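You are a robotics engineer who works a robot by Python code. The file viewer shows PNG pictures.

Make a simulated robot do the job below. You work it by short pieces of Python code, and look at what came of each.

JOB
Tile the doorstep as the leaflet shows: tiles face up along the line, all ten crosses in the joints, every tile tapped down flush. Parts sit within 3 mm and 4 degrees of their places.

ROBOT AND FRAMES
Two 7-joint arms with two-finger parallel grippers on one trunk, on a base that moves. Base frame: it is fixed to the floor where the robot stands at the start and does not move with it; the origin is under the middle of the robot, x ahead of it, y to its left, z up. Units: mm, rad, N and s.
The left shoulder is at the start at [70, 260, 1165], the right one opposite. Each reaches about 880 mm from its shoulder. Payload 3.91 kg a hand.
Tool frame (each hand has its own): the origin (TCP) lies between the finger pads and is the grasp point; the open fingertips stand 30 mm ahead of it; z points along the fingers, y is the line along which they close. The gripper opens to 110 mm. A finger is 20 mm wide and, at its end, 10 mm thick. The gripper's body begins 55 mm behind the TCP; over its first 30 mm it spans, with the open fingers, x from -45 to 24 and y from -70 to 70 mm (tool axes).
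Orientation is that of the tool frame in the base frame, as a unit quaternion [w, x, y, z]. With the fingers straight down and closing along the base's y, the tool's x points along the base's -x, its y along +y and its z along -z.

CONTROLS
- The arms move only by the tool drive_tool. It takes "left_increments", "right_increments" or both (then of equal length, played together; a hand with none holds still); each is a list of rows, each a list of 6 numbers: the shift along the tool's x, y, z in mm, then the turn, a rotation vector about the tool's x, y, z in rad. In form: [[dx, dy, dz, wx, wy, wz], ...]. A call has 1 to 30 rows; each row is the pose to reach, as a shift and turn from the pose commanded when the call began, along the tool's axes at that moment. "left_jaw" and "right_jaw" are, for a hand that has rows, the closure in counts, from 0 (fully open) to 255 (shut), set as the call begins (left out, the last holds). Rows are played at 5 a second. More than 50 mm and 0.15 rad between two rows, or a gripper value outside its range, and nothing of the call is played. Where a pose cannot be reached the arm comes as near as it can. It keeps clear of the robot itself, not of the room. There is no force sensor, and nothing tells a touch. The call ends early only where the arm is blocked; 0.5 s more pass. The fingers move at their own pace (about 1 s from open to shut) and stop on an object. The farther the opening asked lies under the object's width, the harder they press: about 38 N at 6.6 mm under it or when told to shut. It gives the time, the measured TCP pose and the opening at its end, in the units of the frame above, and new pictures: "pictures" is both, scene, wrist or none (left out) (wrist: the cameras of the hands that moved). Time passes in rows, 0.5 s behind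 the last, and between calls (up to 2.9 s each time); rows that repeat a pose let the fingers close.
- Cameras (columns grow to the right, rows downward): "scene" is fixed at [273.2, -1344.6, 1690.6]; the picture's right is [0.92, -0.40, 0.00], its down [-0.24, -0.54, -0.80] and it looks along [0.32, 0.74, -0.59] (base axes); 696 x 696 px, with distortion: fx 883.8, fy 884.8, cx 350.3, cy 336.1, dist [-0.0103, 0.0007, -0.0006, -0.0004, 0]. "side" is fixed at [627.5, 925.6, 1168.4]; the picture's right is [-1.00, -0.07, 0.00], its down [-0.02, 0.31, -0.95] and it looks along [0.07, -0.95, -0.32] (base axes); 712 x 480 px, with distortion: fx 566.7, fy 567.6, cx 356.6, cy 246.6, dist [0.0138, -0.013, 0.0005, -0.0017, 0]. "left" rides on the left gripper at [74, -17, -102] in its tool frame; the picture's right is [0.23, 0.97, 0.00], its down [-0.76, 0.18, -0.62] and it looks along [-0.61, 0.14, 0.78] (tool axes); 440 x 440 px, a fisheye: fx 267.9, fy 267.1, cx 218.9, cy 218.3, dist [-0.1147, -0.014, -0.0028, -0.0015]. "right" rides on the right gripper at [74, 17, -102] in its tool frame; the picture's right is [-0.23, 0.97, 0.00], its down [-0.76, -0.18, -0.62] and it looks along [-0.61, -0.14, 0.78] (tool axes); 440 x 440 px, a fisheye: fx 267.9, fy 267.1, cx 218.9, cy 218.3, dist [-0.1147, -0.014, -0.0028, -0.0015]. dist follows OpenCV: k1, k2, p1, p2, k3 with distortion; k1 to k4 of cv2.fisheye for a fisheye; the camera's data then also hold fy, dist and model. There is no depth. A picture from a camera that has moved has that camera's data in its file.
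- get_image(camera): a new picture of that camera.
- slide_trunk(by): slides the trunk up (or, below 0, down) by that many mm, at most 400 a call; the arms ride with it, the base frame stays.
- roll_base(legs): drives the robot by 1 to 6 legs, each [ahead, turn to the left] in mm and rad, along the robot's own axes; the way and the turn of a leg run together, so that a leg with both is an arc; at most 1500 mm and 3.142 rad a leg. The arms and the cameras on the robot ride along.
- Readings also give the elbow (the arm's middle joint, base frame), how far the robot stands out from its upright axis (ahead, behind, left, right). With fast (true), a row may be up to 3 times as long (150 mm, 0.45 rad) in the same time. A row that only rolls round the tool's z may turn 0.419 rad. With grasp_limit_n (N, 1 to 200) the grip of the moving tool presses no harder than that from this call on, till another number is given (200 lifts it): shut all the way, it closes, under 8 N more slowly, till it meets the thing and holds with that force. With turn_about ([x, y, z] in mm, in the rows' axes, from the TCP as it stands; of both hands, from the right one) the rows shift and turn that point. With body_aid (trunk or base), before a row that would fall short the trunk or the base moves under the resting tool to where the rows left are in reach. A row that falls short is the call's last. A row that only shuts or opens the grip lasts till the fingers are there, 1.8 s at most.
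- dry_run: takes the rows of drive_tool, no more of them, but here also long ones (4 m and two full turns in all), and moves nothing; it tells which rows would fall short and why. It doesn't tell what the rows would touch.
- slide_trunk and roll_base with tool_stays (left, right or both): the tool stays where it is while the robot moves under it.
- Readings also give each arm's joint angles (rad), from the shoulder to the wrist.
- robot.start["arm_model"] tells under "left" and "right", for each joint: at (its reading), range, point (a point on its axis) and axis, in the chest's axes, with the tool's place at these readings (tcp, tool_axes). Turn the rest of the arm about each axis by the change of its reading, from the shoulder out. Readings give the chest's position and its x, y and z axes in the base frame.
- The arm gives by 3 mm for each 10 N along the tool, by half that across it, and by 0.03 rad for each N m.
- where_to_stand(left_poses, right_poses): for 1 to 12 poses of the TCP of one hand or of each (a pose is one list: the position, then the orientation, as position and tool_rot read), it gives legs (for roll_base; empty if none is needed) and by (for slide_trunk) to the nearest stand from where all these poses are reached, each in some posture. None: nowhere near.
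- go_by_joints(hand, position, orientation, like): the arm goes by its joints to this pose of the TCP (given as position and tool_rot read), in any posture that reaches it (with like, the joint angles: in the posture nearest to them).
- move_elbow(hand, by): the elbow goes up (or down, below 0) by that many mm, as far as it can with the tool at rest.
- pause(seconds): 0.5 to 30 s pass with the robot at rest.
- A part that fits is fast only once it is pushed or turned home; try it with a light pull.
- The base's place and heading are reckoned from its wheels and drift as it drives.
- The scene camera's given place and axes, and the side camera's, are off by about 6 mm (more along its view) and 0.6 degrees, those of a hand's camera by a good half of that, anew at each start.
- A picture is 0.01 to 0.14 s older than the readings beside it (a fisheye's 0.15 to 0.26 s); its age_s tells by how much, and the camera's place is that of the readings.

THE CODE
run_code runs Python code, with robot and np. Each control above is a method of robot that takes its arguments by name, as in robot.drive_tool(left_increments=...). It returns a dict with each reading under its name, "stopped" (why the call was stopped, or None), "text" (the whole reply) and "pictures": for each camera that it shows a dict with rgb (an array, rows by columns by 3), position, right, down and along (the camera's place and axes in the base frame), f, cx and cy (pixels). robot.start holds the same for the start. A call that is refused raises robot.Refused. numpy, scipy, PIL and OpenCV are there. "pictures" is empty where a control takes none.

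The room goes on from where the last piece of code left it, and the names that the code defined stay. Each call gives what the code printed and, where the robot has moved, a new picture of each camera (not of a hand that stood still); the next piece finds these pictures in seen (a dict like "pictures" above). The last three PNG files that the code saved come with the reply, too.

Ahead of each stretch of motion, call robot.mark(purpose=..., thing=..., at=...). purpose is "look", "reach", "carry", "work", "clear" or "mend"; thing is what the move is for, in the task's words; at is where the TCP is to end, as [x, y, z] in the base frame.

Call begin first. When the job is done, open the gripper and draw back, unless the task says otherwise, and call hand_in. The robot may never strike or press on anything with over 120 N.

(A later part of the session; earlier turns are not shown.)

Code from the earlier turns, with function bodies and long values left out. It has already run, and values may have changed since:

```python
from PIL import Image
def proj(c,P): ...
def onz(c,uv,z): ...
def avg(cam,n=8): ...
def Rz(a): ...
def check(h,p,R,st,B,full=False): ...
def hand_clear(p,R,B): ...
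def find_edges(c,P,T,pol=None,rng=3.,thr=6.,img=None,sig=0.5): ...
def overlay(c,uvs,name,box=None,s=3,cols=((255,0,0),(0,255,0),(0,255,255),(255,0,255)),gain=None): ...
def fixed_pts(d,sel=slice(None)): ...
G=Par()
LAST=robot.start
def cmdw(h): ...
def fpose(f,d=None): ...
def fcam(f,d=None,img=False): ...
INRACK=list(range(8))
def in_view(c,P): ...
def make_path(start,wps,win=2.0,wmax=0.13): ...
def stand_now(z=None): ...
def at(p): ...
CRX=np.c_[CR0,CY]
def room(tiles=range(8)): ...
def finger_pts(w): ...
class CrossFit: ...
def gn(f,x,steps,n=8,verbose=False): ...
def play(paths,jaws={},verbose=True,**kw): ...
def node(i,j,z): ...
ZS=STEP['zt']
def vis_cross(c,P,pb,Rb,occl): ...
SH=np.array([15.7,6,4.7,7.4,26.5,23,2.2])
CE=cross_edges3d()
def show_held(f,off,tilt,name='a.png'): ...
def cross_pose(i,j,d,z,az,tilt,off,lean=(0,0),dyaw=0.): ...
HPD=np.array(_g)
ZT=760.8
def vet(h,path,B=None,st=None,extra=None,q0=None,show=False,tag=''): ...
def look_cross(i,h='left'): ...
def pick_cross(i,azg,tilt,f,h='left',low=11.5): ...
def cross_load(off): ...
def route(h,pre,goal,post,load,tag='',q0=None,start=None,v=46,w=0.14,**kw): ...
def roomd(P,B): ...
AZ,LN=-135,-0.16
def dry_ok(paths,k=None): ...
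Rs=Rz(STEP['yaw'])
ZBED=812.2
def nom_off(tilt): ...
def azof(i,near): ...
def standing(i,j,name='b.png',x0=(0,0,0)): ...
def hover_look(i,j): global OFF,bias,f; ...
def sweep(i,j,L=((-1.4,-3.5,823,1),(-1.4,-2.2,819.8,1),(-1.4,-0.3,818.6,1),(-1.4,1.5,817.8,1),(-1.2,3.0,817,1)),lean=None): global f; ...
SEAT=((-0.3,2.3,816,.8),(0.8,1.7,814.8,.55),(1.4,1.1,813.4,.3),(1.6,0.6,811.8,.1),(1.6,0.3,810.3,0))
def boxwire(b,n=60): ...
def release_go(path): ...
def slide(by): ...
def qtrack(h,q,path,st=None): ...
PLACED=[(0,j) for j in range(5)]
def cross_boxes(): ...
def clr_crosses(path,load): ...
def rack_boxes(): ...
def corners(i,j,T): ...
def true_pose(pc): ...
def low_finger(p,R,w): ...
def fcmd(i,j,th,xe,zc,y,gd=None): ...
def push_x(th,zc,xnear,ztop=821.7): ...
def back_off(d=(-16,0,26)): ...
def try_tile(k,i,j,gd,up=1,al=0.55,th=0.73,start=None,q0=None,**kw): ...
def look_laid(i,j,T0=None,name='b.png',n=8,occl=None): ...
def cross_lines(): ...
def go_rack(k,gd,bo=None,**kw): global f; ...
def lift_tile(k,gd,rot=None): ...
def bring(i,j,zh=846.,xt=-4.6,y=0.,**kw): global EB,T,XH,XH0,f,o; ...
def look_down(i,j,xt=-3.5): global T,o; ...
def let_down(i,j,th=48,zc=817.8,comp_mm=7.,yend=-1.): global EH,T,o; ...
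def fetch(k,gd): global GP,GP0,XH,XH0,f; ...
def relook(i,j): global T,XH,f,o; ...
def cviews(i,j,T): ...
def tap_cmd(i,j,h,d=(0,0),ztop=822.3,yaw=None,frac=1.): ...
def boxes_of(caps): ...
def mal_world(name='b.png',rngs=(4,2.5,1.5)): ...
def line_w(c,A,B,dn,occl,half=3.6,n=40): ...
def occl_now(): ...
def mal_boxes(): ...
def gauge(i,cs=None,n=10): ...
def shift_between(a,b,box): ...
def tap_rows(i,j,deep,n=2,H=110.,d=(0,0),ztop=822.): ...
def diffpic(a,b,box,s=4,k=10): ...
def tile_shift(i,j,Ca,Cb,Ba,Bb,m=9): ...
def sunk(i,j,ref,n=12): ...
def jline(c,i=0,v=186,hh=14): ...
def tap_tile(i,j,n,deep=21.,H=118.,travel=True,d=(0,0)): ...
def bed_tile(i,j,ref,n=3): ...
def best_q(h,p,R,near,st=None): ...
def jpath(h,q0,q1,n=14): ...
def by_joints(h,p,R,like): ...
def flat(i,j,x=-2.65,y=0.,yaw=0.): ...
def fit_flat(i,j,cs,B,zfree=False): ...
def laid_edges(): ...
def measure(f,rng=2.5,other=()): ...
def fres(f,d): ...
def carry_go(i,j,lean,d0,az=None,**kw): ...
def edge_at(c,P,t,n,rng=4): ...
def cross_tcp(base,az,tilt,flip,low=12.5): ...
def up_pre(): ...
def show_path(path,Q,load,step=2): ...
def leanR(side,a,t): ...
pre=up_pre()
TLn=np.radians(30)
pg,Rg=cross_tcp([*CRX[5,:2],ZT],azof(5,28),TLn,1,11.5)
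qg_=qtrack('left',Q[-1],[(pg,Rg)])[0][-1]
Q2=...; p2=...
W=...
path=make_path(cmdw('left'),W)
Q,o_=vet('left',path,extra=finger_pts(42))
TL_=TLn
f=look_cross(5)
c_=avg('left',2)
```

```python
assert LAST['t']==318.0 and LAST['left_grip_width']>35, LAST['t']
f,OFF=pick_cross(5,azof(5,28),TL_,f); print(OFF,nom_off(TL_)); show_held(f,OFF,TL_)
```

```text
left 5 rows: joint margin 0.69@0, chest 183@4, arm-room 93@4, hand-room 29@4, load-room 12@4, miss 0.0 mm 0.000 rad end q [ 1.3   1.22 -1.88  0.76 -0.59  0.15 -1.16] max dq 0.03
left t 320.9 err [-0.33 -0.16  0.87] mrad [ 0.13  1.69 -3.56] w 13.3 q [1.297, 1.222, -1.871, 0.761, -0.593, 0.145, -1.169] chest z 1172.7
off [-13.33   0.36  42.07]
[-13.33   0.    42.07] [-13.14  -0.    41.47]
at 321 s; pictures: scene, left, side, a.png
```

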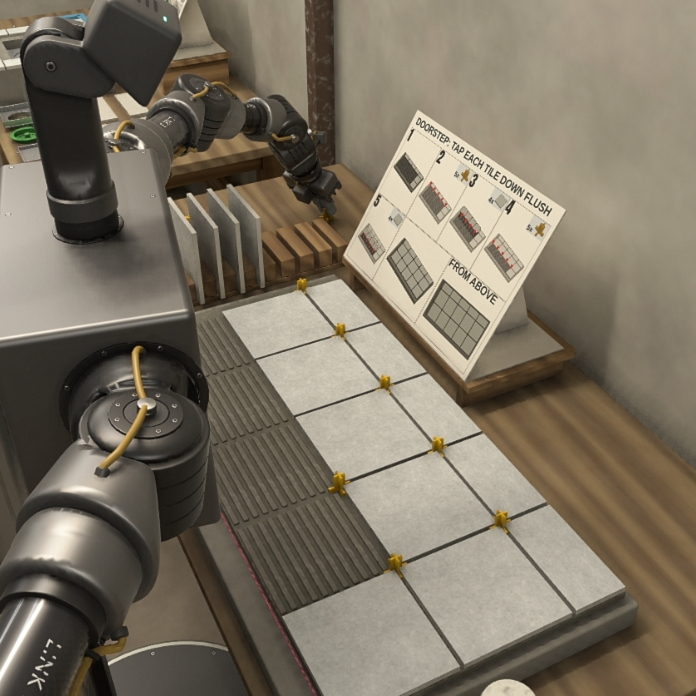

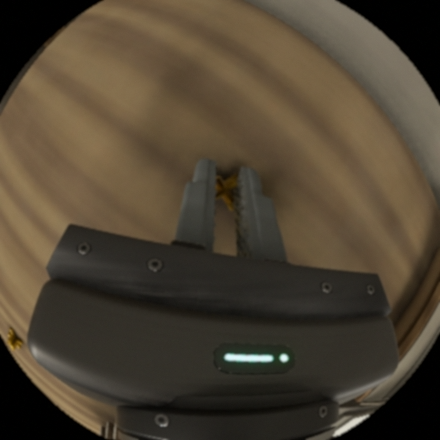

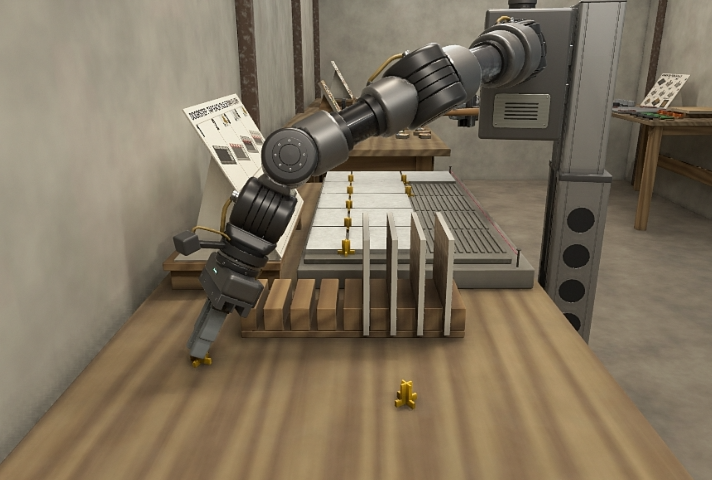

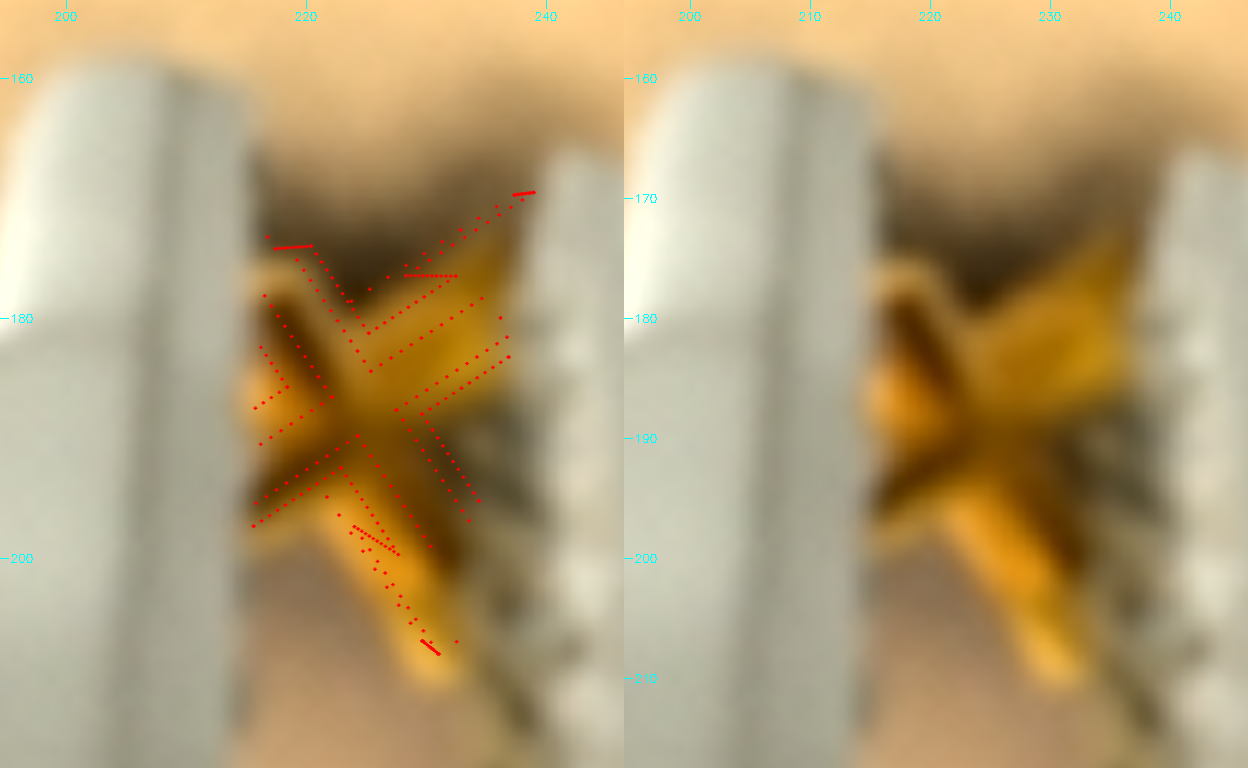

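```python
robot.mark(purpose='carry',thing='cross',at=at(cmdw('left')[0]+[0,0,120])); r=slide(120.)
AZ=-135; ph,Rh=cross_pose(1,2,(-1.5,-3.5),ZS+9,AZ,TL_,OFF,(LN,0)); L=cross_load(OFF)
path,Q=route('left',[],(ph+[0,0,40],Rh),[(ph,Rh,18)],L,extraB=cross_lines()); B=room(INRACK)
cr=np.array([roomd(L@R.T+p,B).min() for p,R in path]); cc=clr_crosses(path,L); print(cr.round(),cc.round()); assert cr[:-4].min()>18 and cc.min()>18; dry_ok({'left':path})
robot.mark(purpose='carry',thing='cross',at=at(path[-1][0])); r=play({'left':path})
OFF0=OFF.copy(); e,yaw=hover_look(1,2); c=fcam(f,img=True); P=laid_edges()[0]; P=np.vstack([P,fixed_pts(G.v)]); _=overlay(c,[proj(c,P[in_view(c,P)]),f['E2'][1]],'c.png',(40,0,420,280),3.5)
```

```text
None chest 1172.7 -> 1288.4 [-800.0, 140.0] [array([ 0.92,  0.32, -0.63]), array([-0.19, -2.29,  2.32])]
cost 0.35 left 26 rows: joint margin 0.23@22, chest 105@22, arm-room 128@9, hand-room 37@8, load-room -1@25, miss 0.0 mm 0.000 rad end q [ 1.25  0.83 -2.05  2.21 -0.61 -0.11 -2.65] max dq 0.10
[89. 68. 56. 53. 52. 52. 40. 35. 36. 44. 45. 47. 49. 51. 52. 52. 50. 46. 42. 38. 36. 37. 32. 18.  4. -1.] [322. 298. 267. 232. 198. 164. 131. 100.  74.  55.  43.  40.  50.  69.  51.  39.  33.  41.  65.  85.  93. 116. 129. 127. 122. 119.]
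dry: every row is in reach
left t 328.5 err [-0.55 -1.31 -0.28] mrad [-3.34  0.77  1.82] w 13.3 q [1.216, 0.841, -2.011, 2.201, -0.632, -0.112, -2.663] chest z 1290.0
local [-0.92 -1.69  1.06] [-2.05  0.54  1.09] sd [0.2  0.33 0.56] rms 0.52 n 26
cross at [ -2.55  -5.21 830.64] yaw 0.07 deg lean [0.03 9.24]
shift in step axes [ 1.    1.21 -0.12] rms 3.9
cross at [ -1.54  -4.   830.52] yaw 0.07 deg lean [0.03 9.24]
bias [-1.05 -1.71  1.09]
at 329 s; pictures: scene, right, left, side, b.png, a.png, c.png
```

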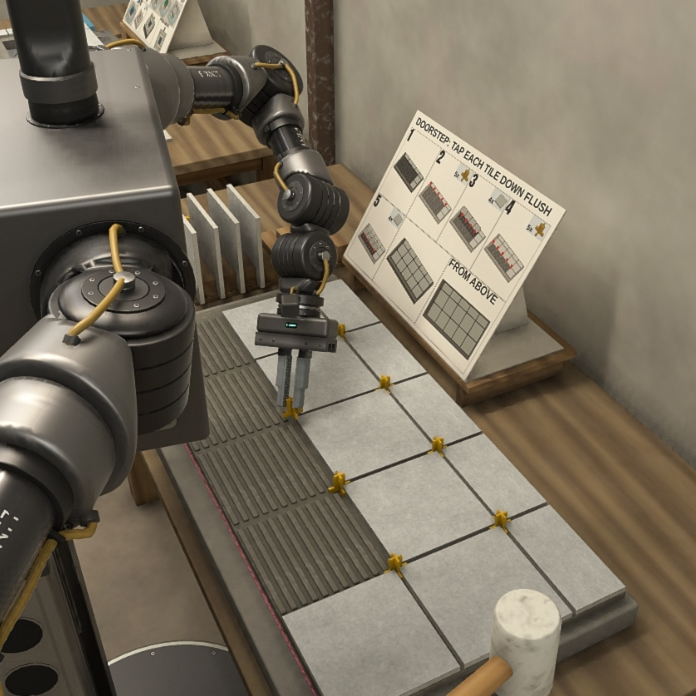

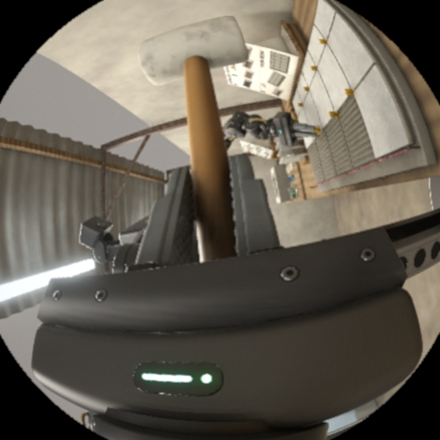

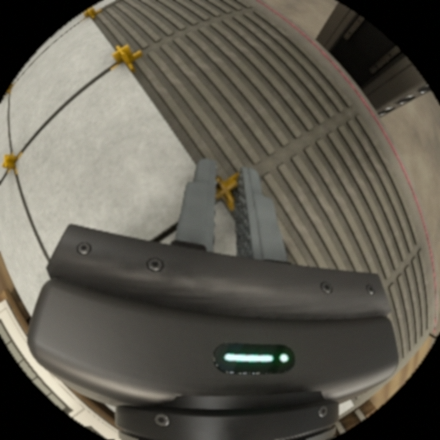

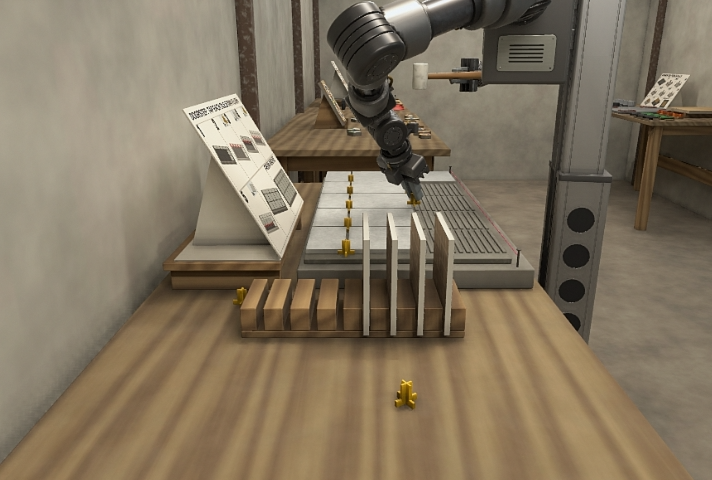

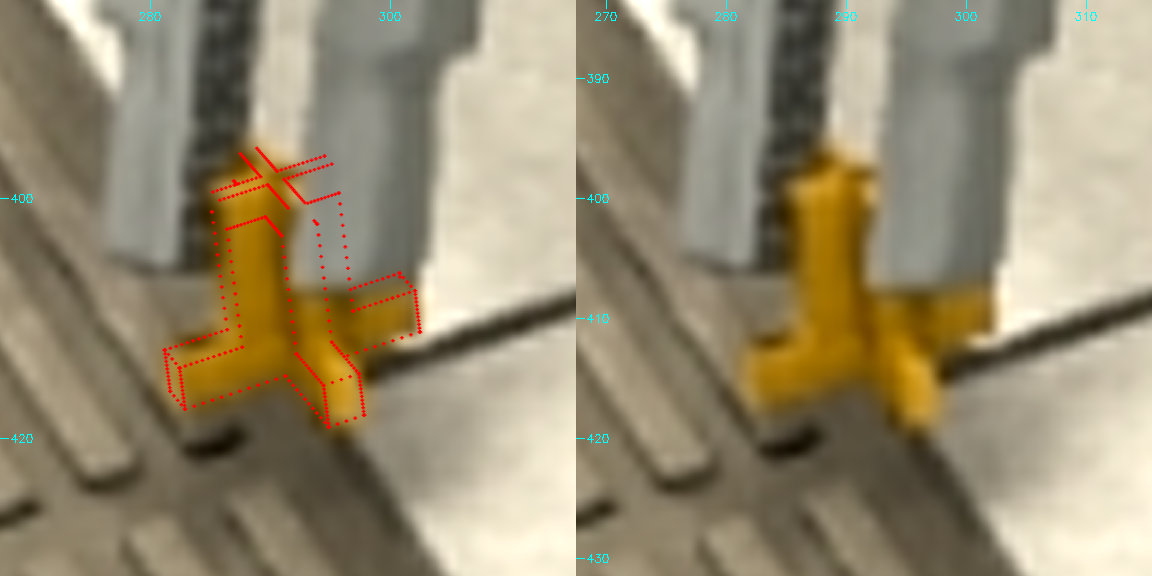

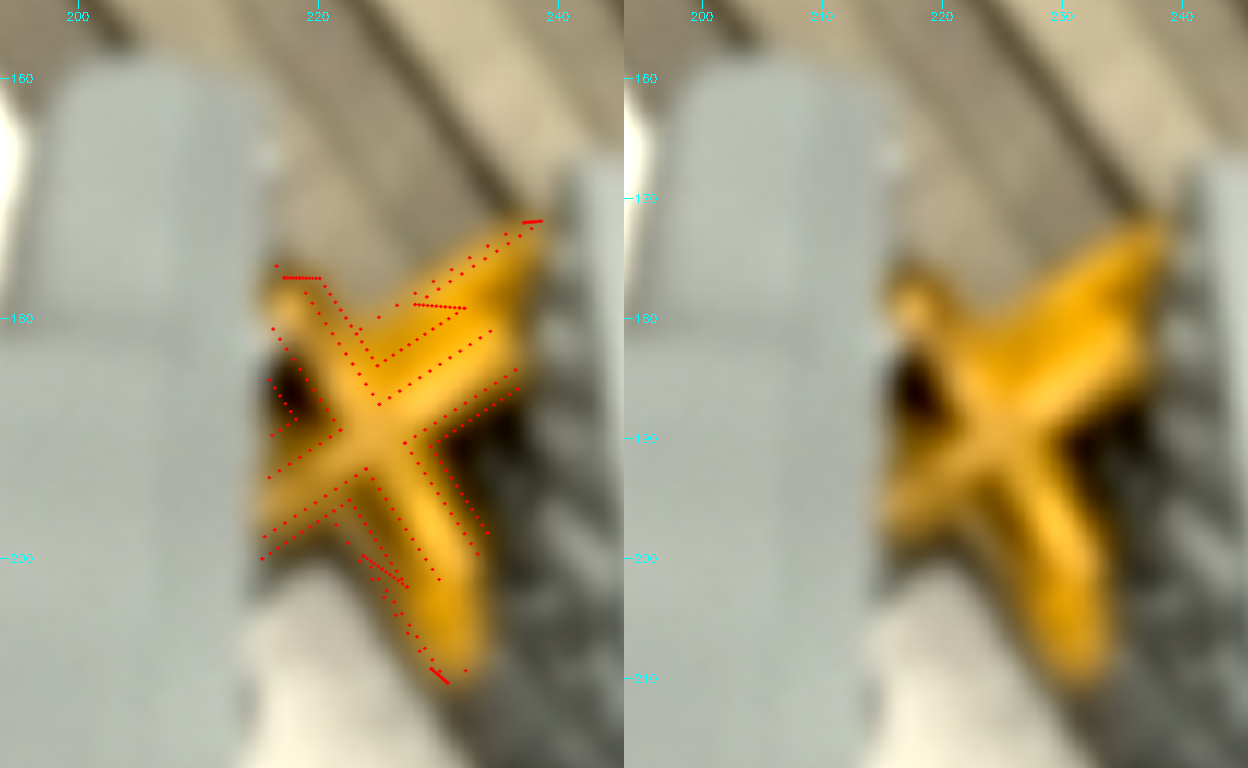

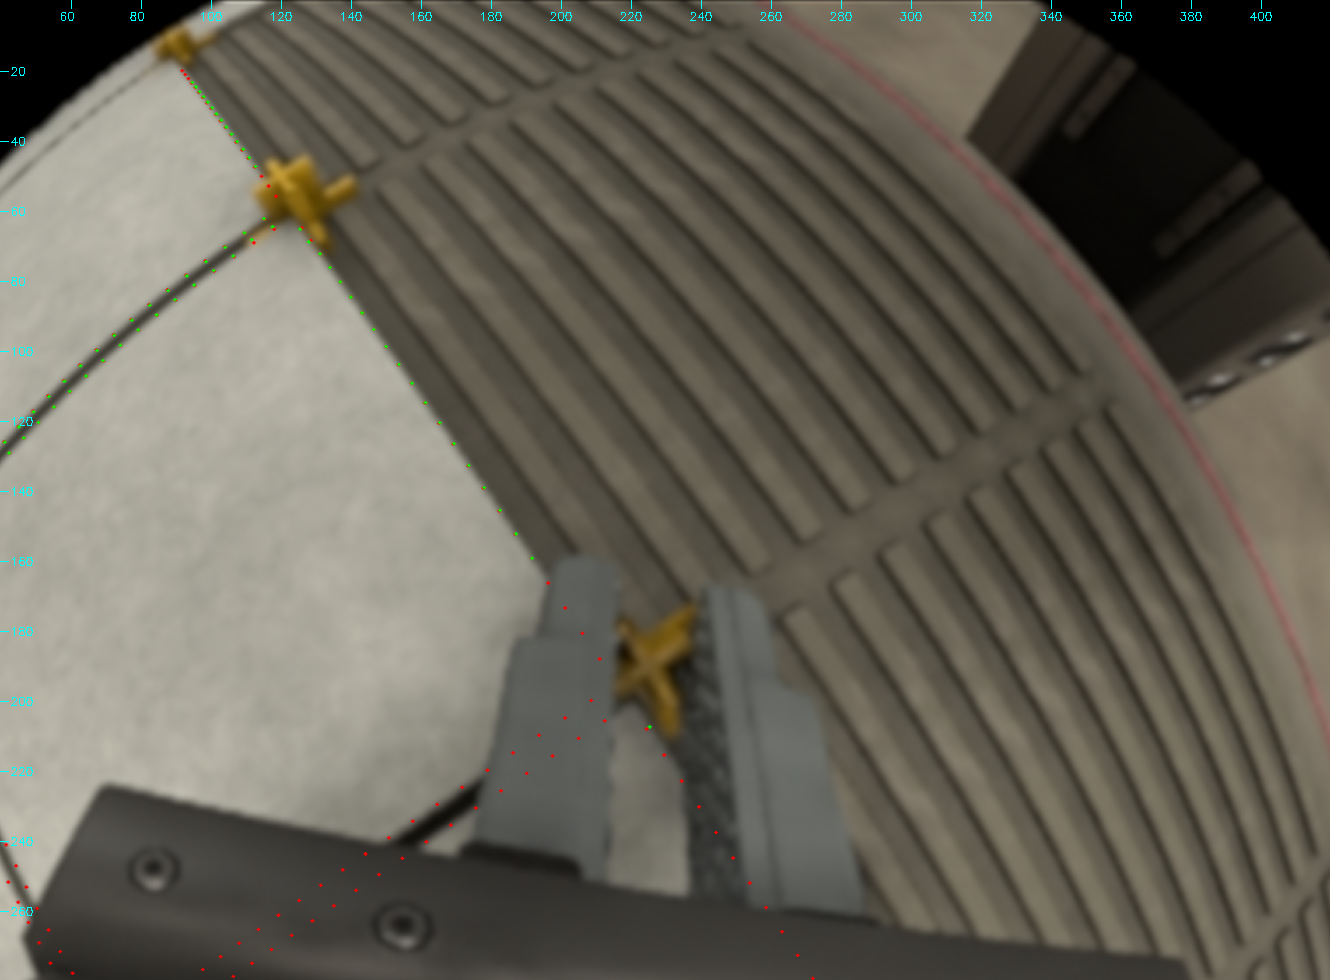

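```python
def joint_width(c,i,j,xs):
    out=[]
    for s in(-1,1):
        P=np.array([node(i,j,ZS)+Rs@[x,s*2.65,0] for x in xs]); ok,uv,nn,b=find_edges(c,P,np.tile(Rs[:,0],(len(P),1)),np.tile(s*Rs[:,1],(len(P),1)),rng=3,thr=6,sig=0.7); out.append(np.array([((onz(c,x,ZS)[0]-node(i,j,ZS))@Rs)[1] for x in uv]))
    print('joint',(i,j),'edges',np.round(out,2),'camera',(c['position']-node(i,j,ZS))@Rs)
joint_width(c,1,2,[33,36,39,42]); joint_width(c,1,1,[30,45,60,75])
e,yaw=sweep(1,2)
```

```text
joint (1, 2) edges [[-3.82 -1.99 -1.57 -1.54]
 [ 0.19  0.29  1.93  2.51]] camera [ 10.12   7.61 186.14]
joint (1, 1) edges [[-2.1  -2.19 -2.14 -2.15]
 [ 3.06  3.2   3.18  3.25]] camera [ 10.12 162.84 186.14]
left t 330.0 err [ 0.17 -3.31  1.15] mrad [-9.62 -0.08  3.79] w 13.3 q [1.204, 0.846, -2.042, 2.169, -0.593, -0.099, -2.712] chest z 1289.7
local [-1.   -2.44  1.99] [-8.88 -1.31 -0.  ] sd [0.18 0.36 0.54] rms 0.55 n 14
cross at [ -1.29   1.97 818.01] yaw -0.01 deg lean [-0.04  9.63]
shift in step axes [-0.02 -0.12 -0.27] rms 4.5
cross at [ -1.31   1.85 817.74] yaw -0.01 deg lean [-0.04  9.63]
at 330 s; pictures: scene, left, side, b.png
```

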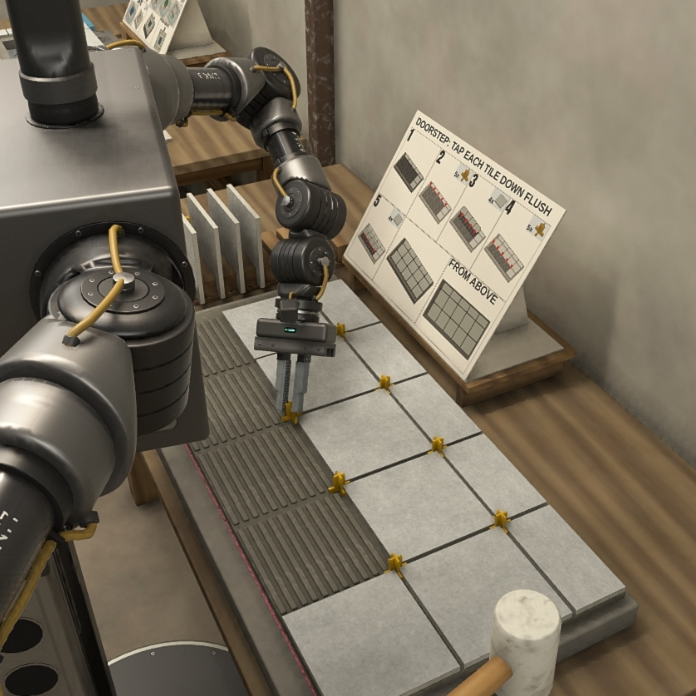

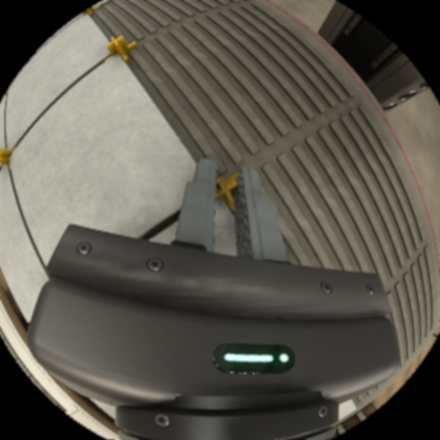

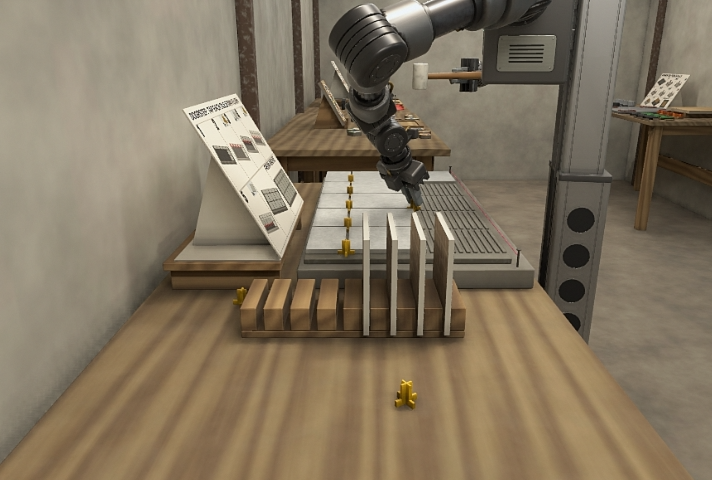

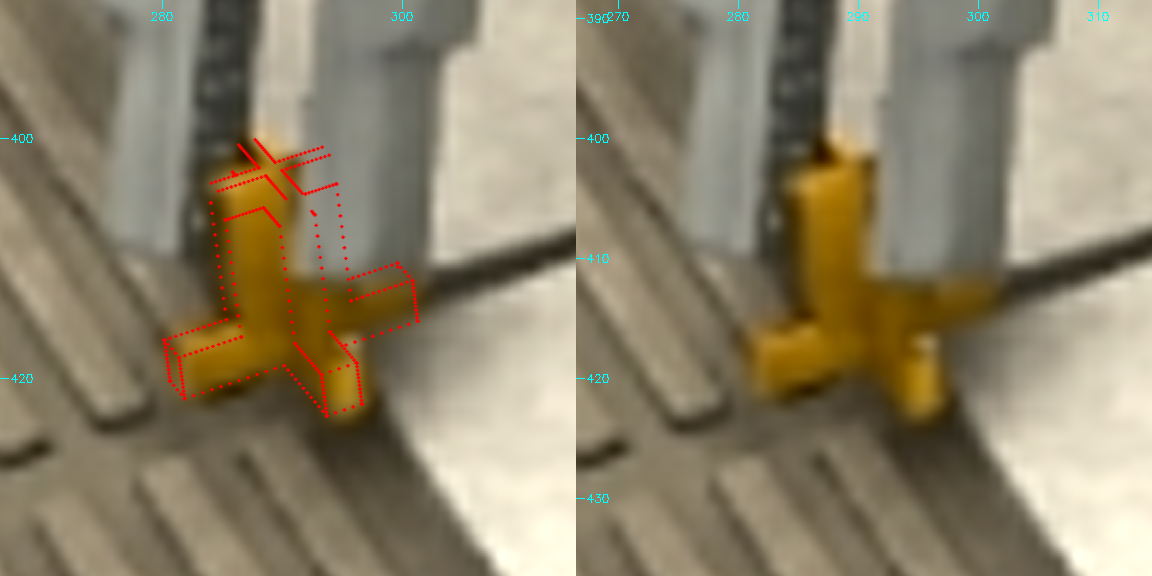

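```python
c=fcam(f,img=True); joint_width(c,1,2,[34,38,42,46,50])
e,yaw=sweep(1,2,SEAT); c=fcam(f,img=True); joint_width(c,1,2,[34,38,42,46,50])
```

```text
joint (1, 2) edges [[-1.07 -1.46 -1.39 -1.51 -1.51]
 [ 4.01  4.17  4.08  4.08  4.06]] camera [ 10.14  14.79 173.56]
left t 331.2 err [-1.42  0.13  2.71] mrad [-4.03  3.93 -4.27] w 13.3 q [1.26, 0.719, -2.054, 2.164, -0.731, -0.157, -2.506] chest z 1290.8
local [-3.04 -1.36  3.18] [-3.7   4.42 -6.49] sd [0.18 0.43 0.55] rms 0.52 n 4
cross at [ -0.72   0.75 812.44] yaw -0.37 deg lean [0.27 0.19]
shift in step axes [-0.02 -0.05  0.93] rms 3.6
cross at [ -0.73   0.7  813.37] yaw -0.37 deg lean [0.27 0.19]
joint (1, 2) edges [[-2.61 -2.71 -2.78 -2.79 -2.79]
 [ 1.74  2.48  2.35  2.35  2.49]] camera [ 11.55 -15.7  167.64]
at 331 s; pictures: scene, left, side, b.png
```

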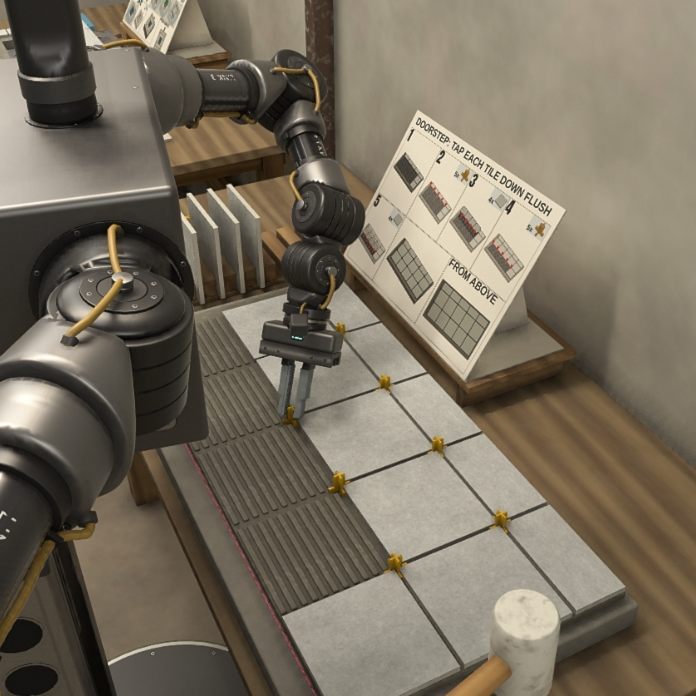

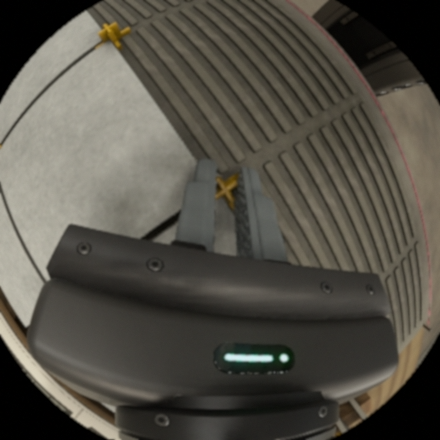

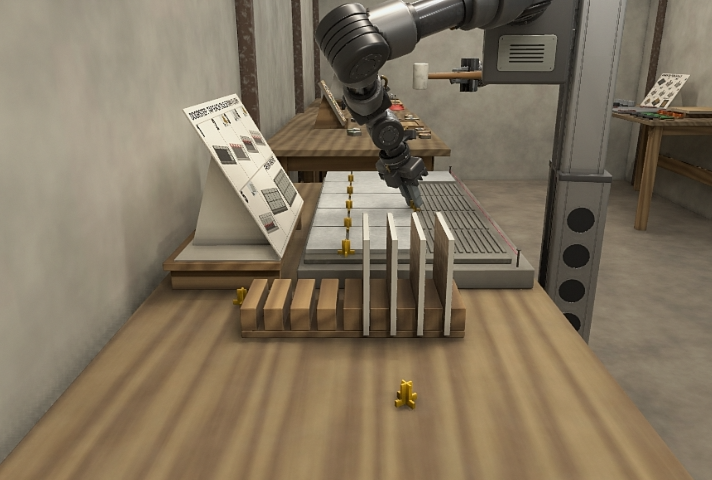

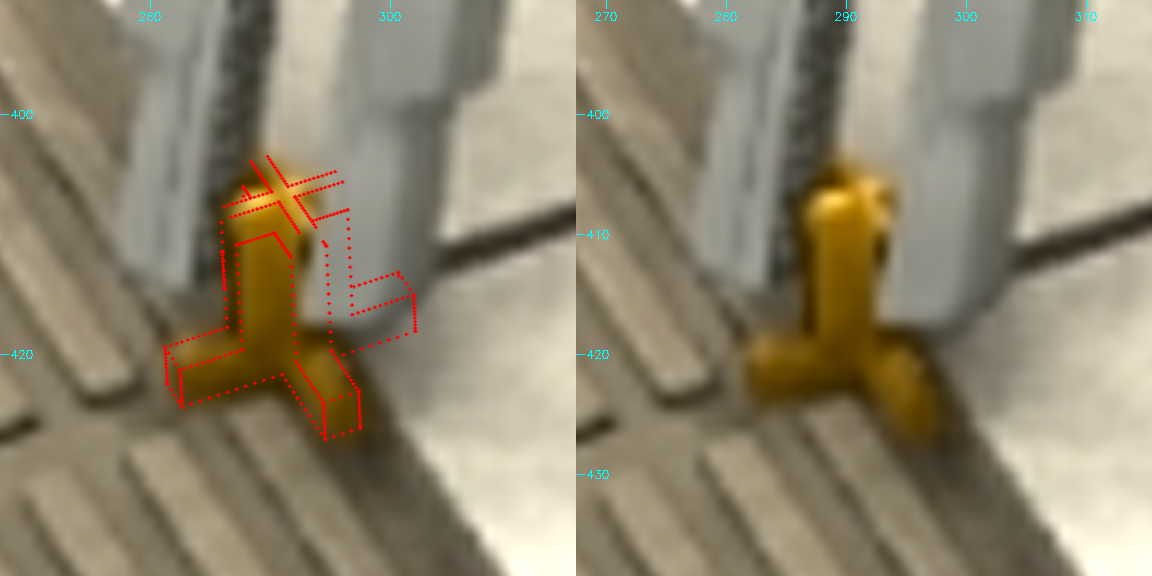

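```python
e,yaw=sweep(1,2,((1.8,0.3,812.4,0),(2.1,0.3,812.0,0),(1.8,0.3,811.0,0)))
```

```text
left t 332.0 err [-0.65 -0.98  0.81] mrad [ 2.62  5.2  -4.5 ] w 13.3 q [1.264, 0.71, -2.053, 2.164, -0.738, -0.157, -2.494] chest z 1291.3
local [-2.5  -1.6   1.11] [ 3.15  3.53 -5.26] sd [0.17 0.44 0.56] rms 0.44 n 3
cross at [  0.07   0.76 811.02] yaw -0.30 deg lean [ 0.19 -0.19]
shift in step axes [ 0.08 -0.29  1.75] rms 3.8
cross at [  0.15   0.47 812.77] yaw -0.30 deg lean [ 0.19 -0.19]
at 332 s; pictures: scene, side, b.png
```

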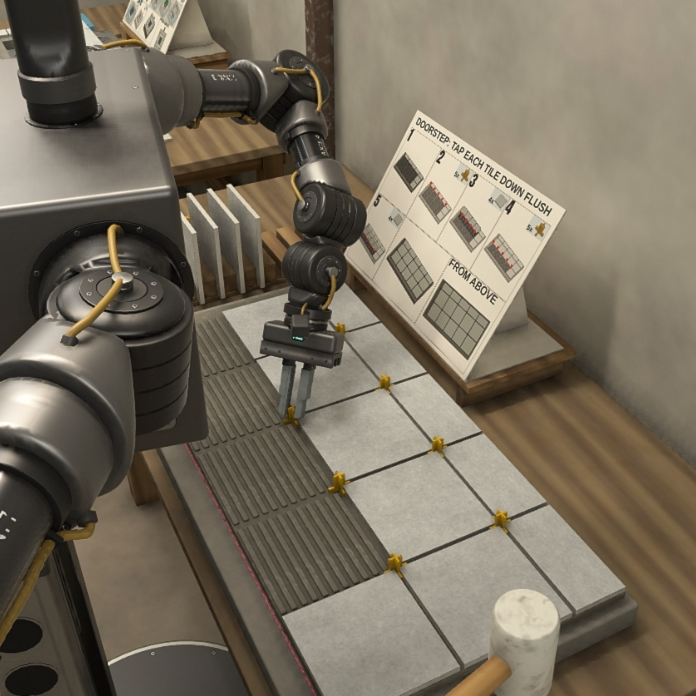

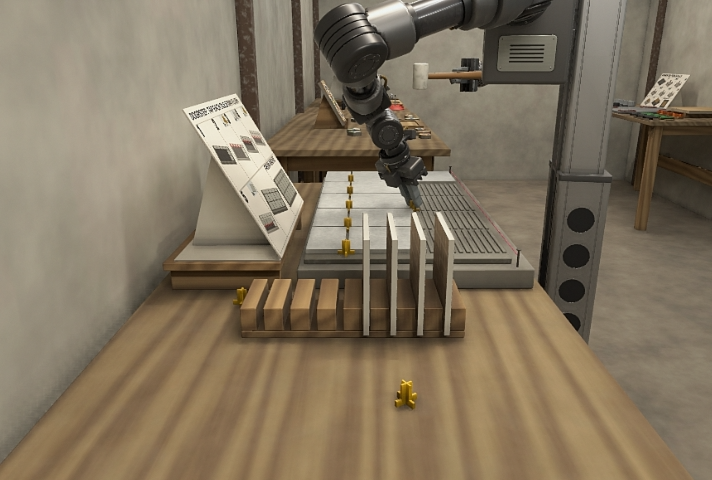

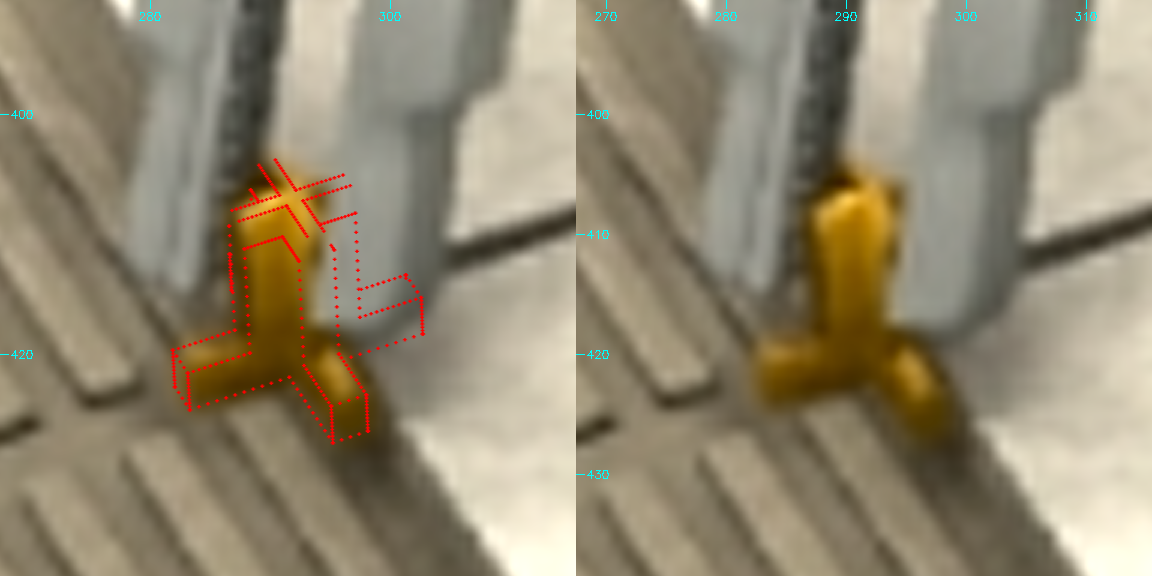

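```python
PLACED.append((1,2))
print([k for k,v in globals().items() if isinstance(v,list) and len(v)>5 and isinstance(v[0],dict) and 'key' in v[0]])
FL=[v for k,v in globals().items() if isinstance(v,list) and len(v)>5 and isinstance(v[0],dict) and 'key' in v[0]]; FL=max(FL,key=len)
near8=[g for g in FL if g['h']=='left' and np.linalg.norm(fpose(g)[0]-[885,41,790])<170]; print([(g['key'],g['stand'],fpose(g)[0].round()) for g in near8])
rk=room(INRACK)[2]; ims=[]
for g in near8[-2:]:
    c=fcam(g,img=True); cf=CrossFit(c,[*CRX[8,:2],ZT+10],30,[]); x,e=gn(lambda x:cf.res(np.array([x[0],x[1],ZT]),Rz(x[2]),SH,1.5),CRX[8],[.3,.3,.02],12); print(x,np.degrees(x[2]),e)
    u,v=proj(c,[870,41,780])[0].round(); ok=vis_cross(c,CE,np.array([*x[:2],ZT]),Rz(x[2]),[])
    ims.append(overlay(c,[proj(c,CE[ok]@Rz(x[2]).T+[*x[:2],ZT]),proj(c,boxwire(rk,200)),proj(c,boxwire(room(INRACK)[8],200))],None,(u-55,v-60,u+55,v+60),7,gain=1))
Image.fromarray(np.hstack(ims)).save('a.png'); print(rk)
```

```text
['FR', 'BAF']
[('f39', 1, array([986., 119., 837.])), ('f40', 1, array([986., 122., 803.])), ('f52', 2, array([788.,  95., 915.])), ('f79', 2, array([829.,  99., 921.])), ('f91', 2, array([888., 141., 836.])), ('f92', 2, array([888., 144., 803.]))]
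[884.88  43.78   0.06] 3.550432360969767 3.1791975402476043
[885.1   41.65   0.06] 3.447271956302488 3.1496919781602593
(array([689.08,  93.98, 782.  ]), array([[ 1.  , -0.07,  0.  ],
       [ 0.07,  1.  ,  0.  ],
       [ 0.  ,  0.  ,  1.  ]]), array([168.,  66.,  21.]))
at 332 s; pictures: a.png
```

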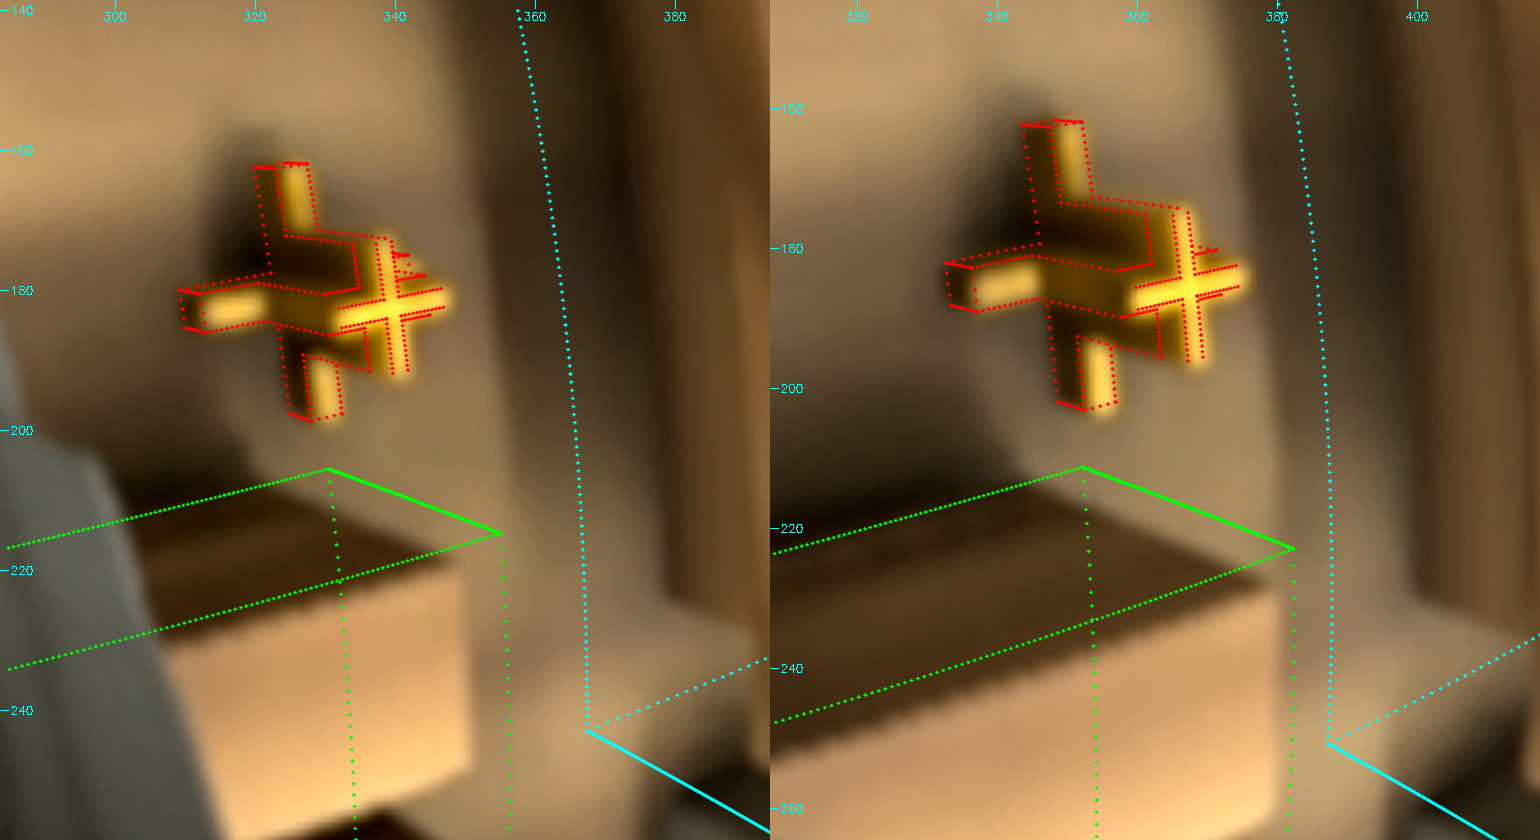

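```python
ca,cb=[fcam(g) for g in near8[-2:]]
print(onz(ca,[321,208.3],ZT),onz(cb,[344.3,214],ZT))
for z in(797,800,803,806): print(z,onz(ca,[349.3,219.7],z),onz(cb,[380,228.6],z))
print('leaflet base edge',onz(ca,[351,170],ZT),onz(cb,[375,170],ZT), onz(ca,[379,223],803),onz(cb,[400,229],803))
for k,b in enumerate(room(INRACK)): print(k,b[0].round(),b[2])
```

```text
[[860.12  49.94 760.8 ]] [[860.23  47.93 760.8 ]]
797 [[856.34  41.77 797.  ]] [[855.17  36.85 797.  ]]
800 [[857.32  43.72 800.  ]] [[856.41  39.43 800.  ]]
803 [[858.3   45.68 803.  ]] [[857.66  42.02 803.  ]]
806 [[859.28  47.63 806.  ]] [[858.9  44.6 806. ]]
leaflet base edge [[891.28  12.78 760.8 ]] [[892.45  10.13 760.8 ]] [[849.94  12.01 803.  ]] [[852.71  18.08 803.  ]]
0 [ 720. -400.  380.] [352.  850.  380.4]
1 [ 627. -466.  790.] [193.  399.   30.3]
2 [689.  94. 782.] [168.  66.  21.]
3 [549.  84. 848.] [ 4. 75. 75.]
4 [589.  87. 848.] [ 4. 75. 75.]
5 [629.  90. 848.] [ 4. 75. 75.]
6 [669.  93. 848.] [ 4. 75. 75.]
7 [ 918. -223.  953.] [  5. 213. 152.]
8 [ 945. -221.  792.] [115. 222.  31.]
9 [ 960. -220.  890.] [ 60. 130.  70.]
10 [1190.    0. 1000.] [ 100. 2000. 1000.]
11 [ 614. -466.  780.] [216.5 417.   20. ]
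at 332 s; pictures: none, as the robot has not moved
```

```python
if '_room1' not in globals(): _room1=room
def room(tiles=range(8)):
    B=_room1(tiles); B[2]=(np.array([689.,95.5,785.]),B[2][1],np.array([167.5,58.5,24.3])); return B
b=room(INRACK)[2]; print(b[0]+b[1]@(b[2]*[1,-1,1]))
CRX[8]=[885.0,42.7,0.061]; B=room(INRACK); st=stand_now()
def fing_dense(w):
    P=[[x,s*y,z] for s in(-1,1) for x in np.linspace(-10,10,9) for z in np.arange(-20,30.1,1.5) for y in np.linspace(w/2,w/2+(9.6 if z>3 else 16),6)]; return np.array(P)
for sg,near in((1,-41),(-1,139)):
  for t in(20,23,26,29):
    p,R=cross_tcp([*CRX[8,:2],ZT],azof(8,near),sg*np.radians(t),1,12.5); s=check('left',p,R,st,B,True); d=roomd(HPD@R.T+p,B)
    print(sg*t,'score %.2f'%s[0],s[1],np.round(s[2:]),'hand %.0f'%d.min(),HPD[d.argmin()],'hover %.0f'%hand_clear(p+[0,0,62],R,B),'finger-rack',[round(float(roomd(fing_dense(w)@R.T+p,B[2:3]).min()),1) for w in(42,30,20,13)])
for t in(-20,-24):
    ph,Rh=cross_pose(1,3,(-1.5,-3.5),ZS+9,45,np.radians(t),nom_off(np.radians(t)),(LN,0)); p2,R2=cross_pose(1,3,(0,0),ZBED,45,np.radians(t),nom_off(np.radians(t)),(0,0)); print(t,check('left',ph,Rh,st,B,True)[:2],check('left',p2,R2,st,B,True)[:2],hand_clear(p2,R2,B+cross_boxes()))
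```

```text
[860.15  48.75 809.3 ]
20 score 0.25 [ 0.63  0.72  0.54  0.42 -1.09 -1.    2.72] [146.  63.  37.] hand -1 [ 110.   38. -108.] hover 10 finger-rack [9.0, 5.0, 4.1, 4.0]
23 score 0.24 [ 0.62  0.72  0.61  0.4  -1.09 -0.99  2.67] [146.  56.  37.] hand -2 [ 110.   38. -108.] hover 17 finger-rack [7.9, 3.9, 2.9, 2.7]
26 score 0.24 [ 0.62  0.73  0.66  0.37 -1.09 -0.97  2.62] [148.  48.  36.] hand 4 [ 92.  38. -95.] hover 25 finger-rack [6.8, 2.8, 1.6, 1.4]
29 score 0.23 [ 0.63  0.75  0.66  0.3  -1.09 -0.9   2.58] [150.  41.  34.] hand 11 [ 110.   38. -108.] hover 34 finger-rack [5.5, 1.7, 0.5, 0.3]
-20 score 0.25 [ 0.63  0.72  0.54  0.42 -1.09 -1.   -0.42] [146.  63.  37.] hand 16 [-25. -55. -55.] hover 27 finger-rack [9.0, 5.0, 4.1, 4.0]
-23 score 0.24 [ 0.62  0.72  0.61  0.4  -1.09 -0.99 -0.47] [146.  56.  37.] hand 20 [-25. -55. -55.] hover 31 finger-rack [7.9, 3.9, 2.9, 2.7]
-26 score 0.24 [ 0.62  0.73  0.66  0.37 -1.09 -0.97 -0.52] [148.  48.  36.] hand 23 [-25. -55. -55.] hover 34 finger-rack [6.8, 2.8, 1.6, 1.4]
-29 score 0.23 [ 0.63  0.75  0.66  0.3  -1.09 -0.9  -0.56] [150.  41.  34.] hand 26 [-25. -55. -55.] hover 39 finger-rack [5.5, 1.7, 0.5, 0.3]
-20 (np.float64(0.25474940157747605), array([ 0.37,  1.22, -0.9 ,  2.26, -1.17, -0.14,  0.16])) (np.float64(0.2490316706086957), array([ 0.76,  1.15, -1.38,  2.26, -1.17, -0.27,  0.35])) 78.18559076024287
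-24 (np.float64(0.3061982925101612), array([ 0.46,  1.25, -1.03,  2.21, -1.09, -0.04,  0.11])) (np.float64(0.2965964982109415), array([ 0.69,  1.17, -1.29,  2.22, -1.17, -0.18,  0.28])) 75.05705089656006
at 332 s; pictures: none, as the robot has not moved
```

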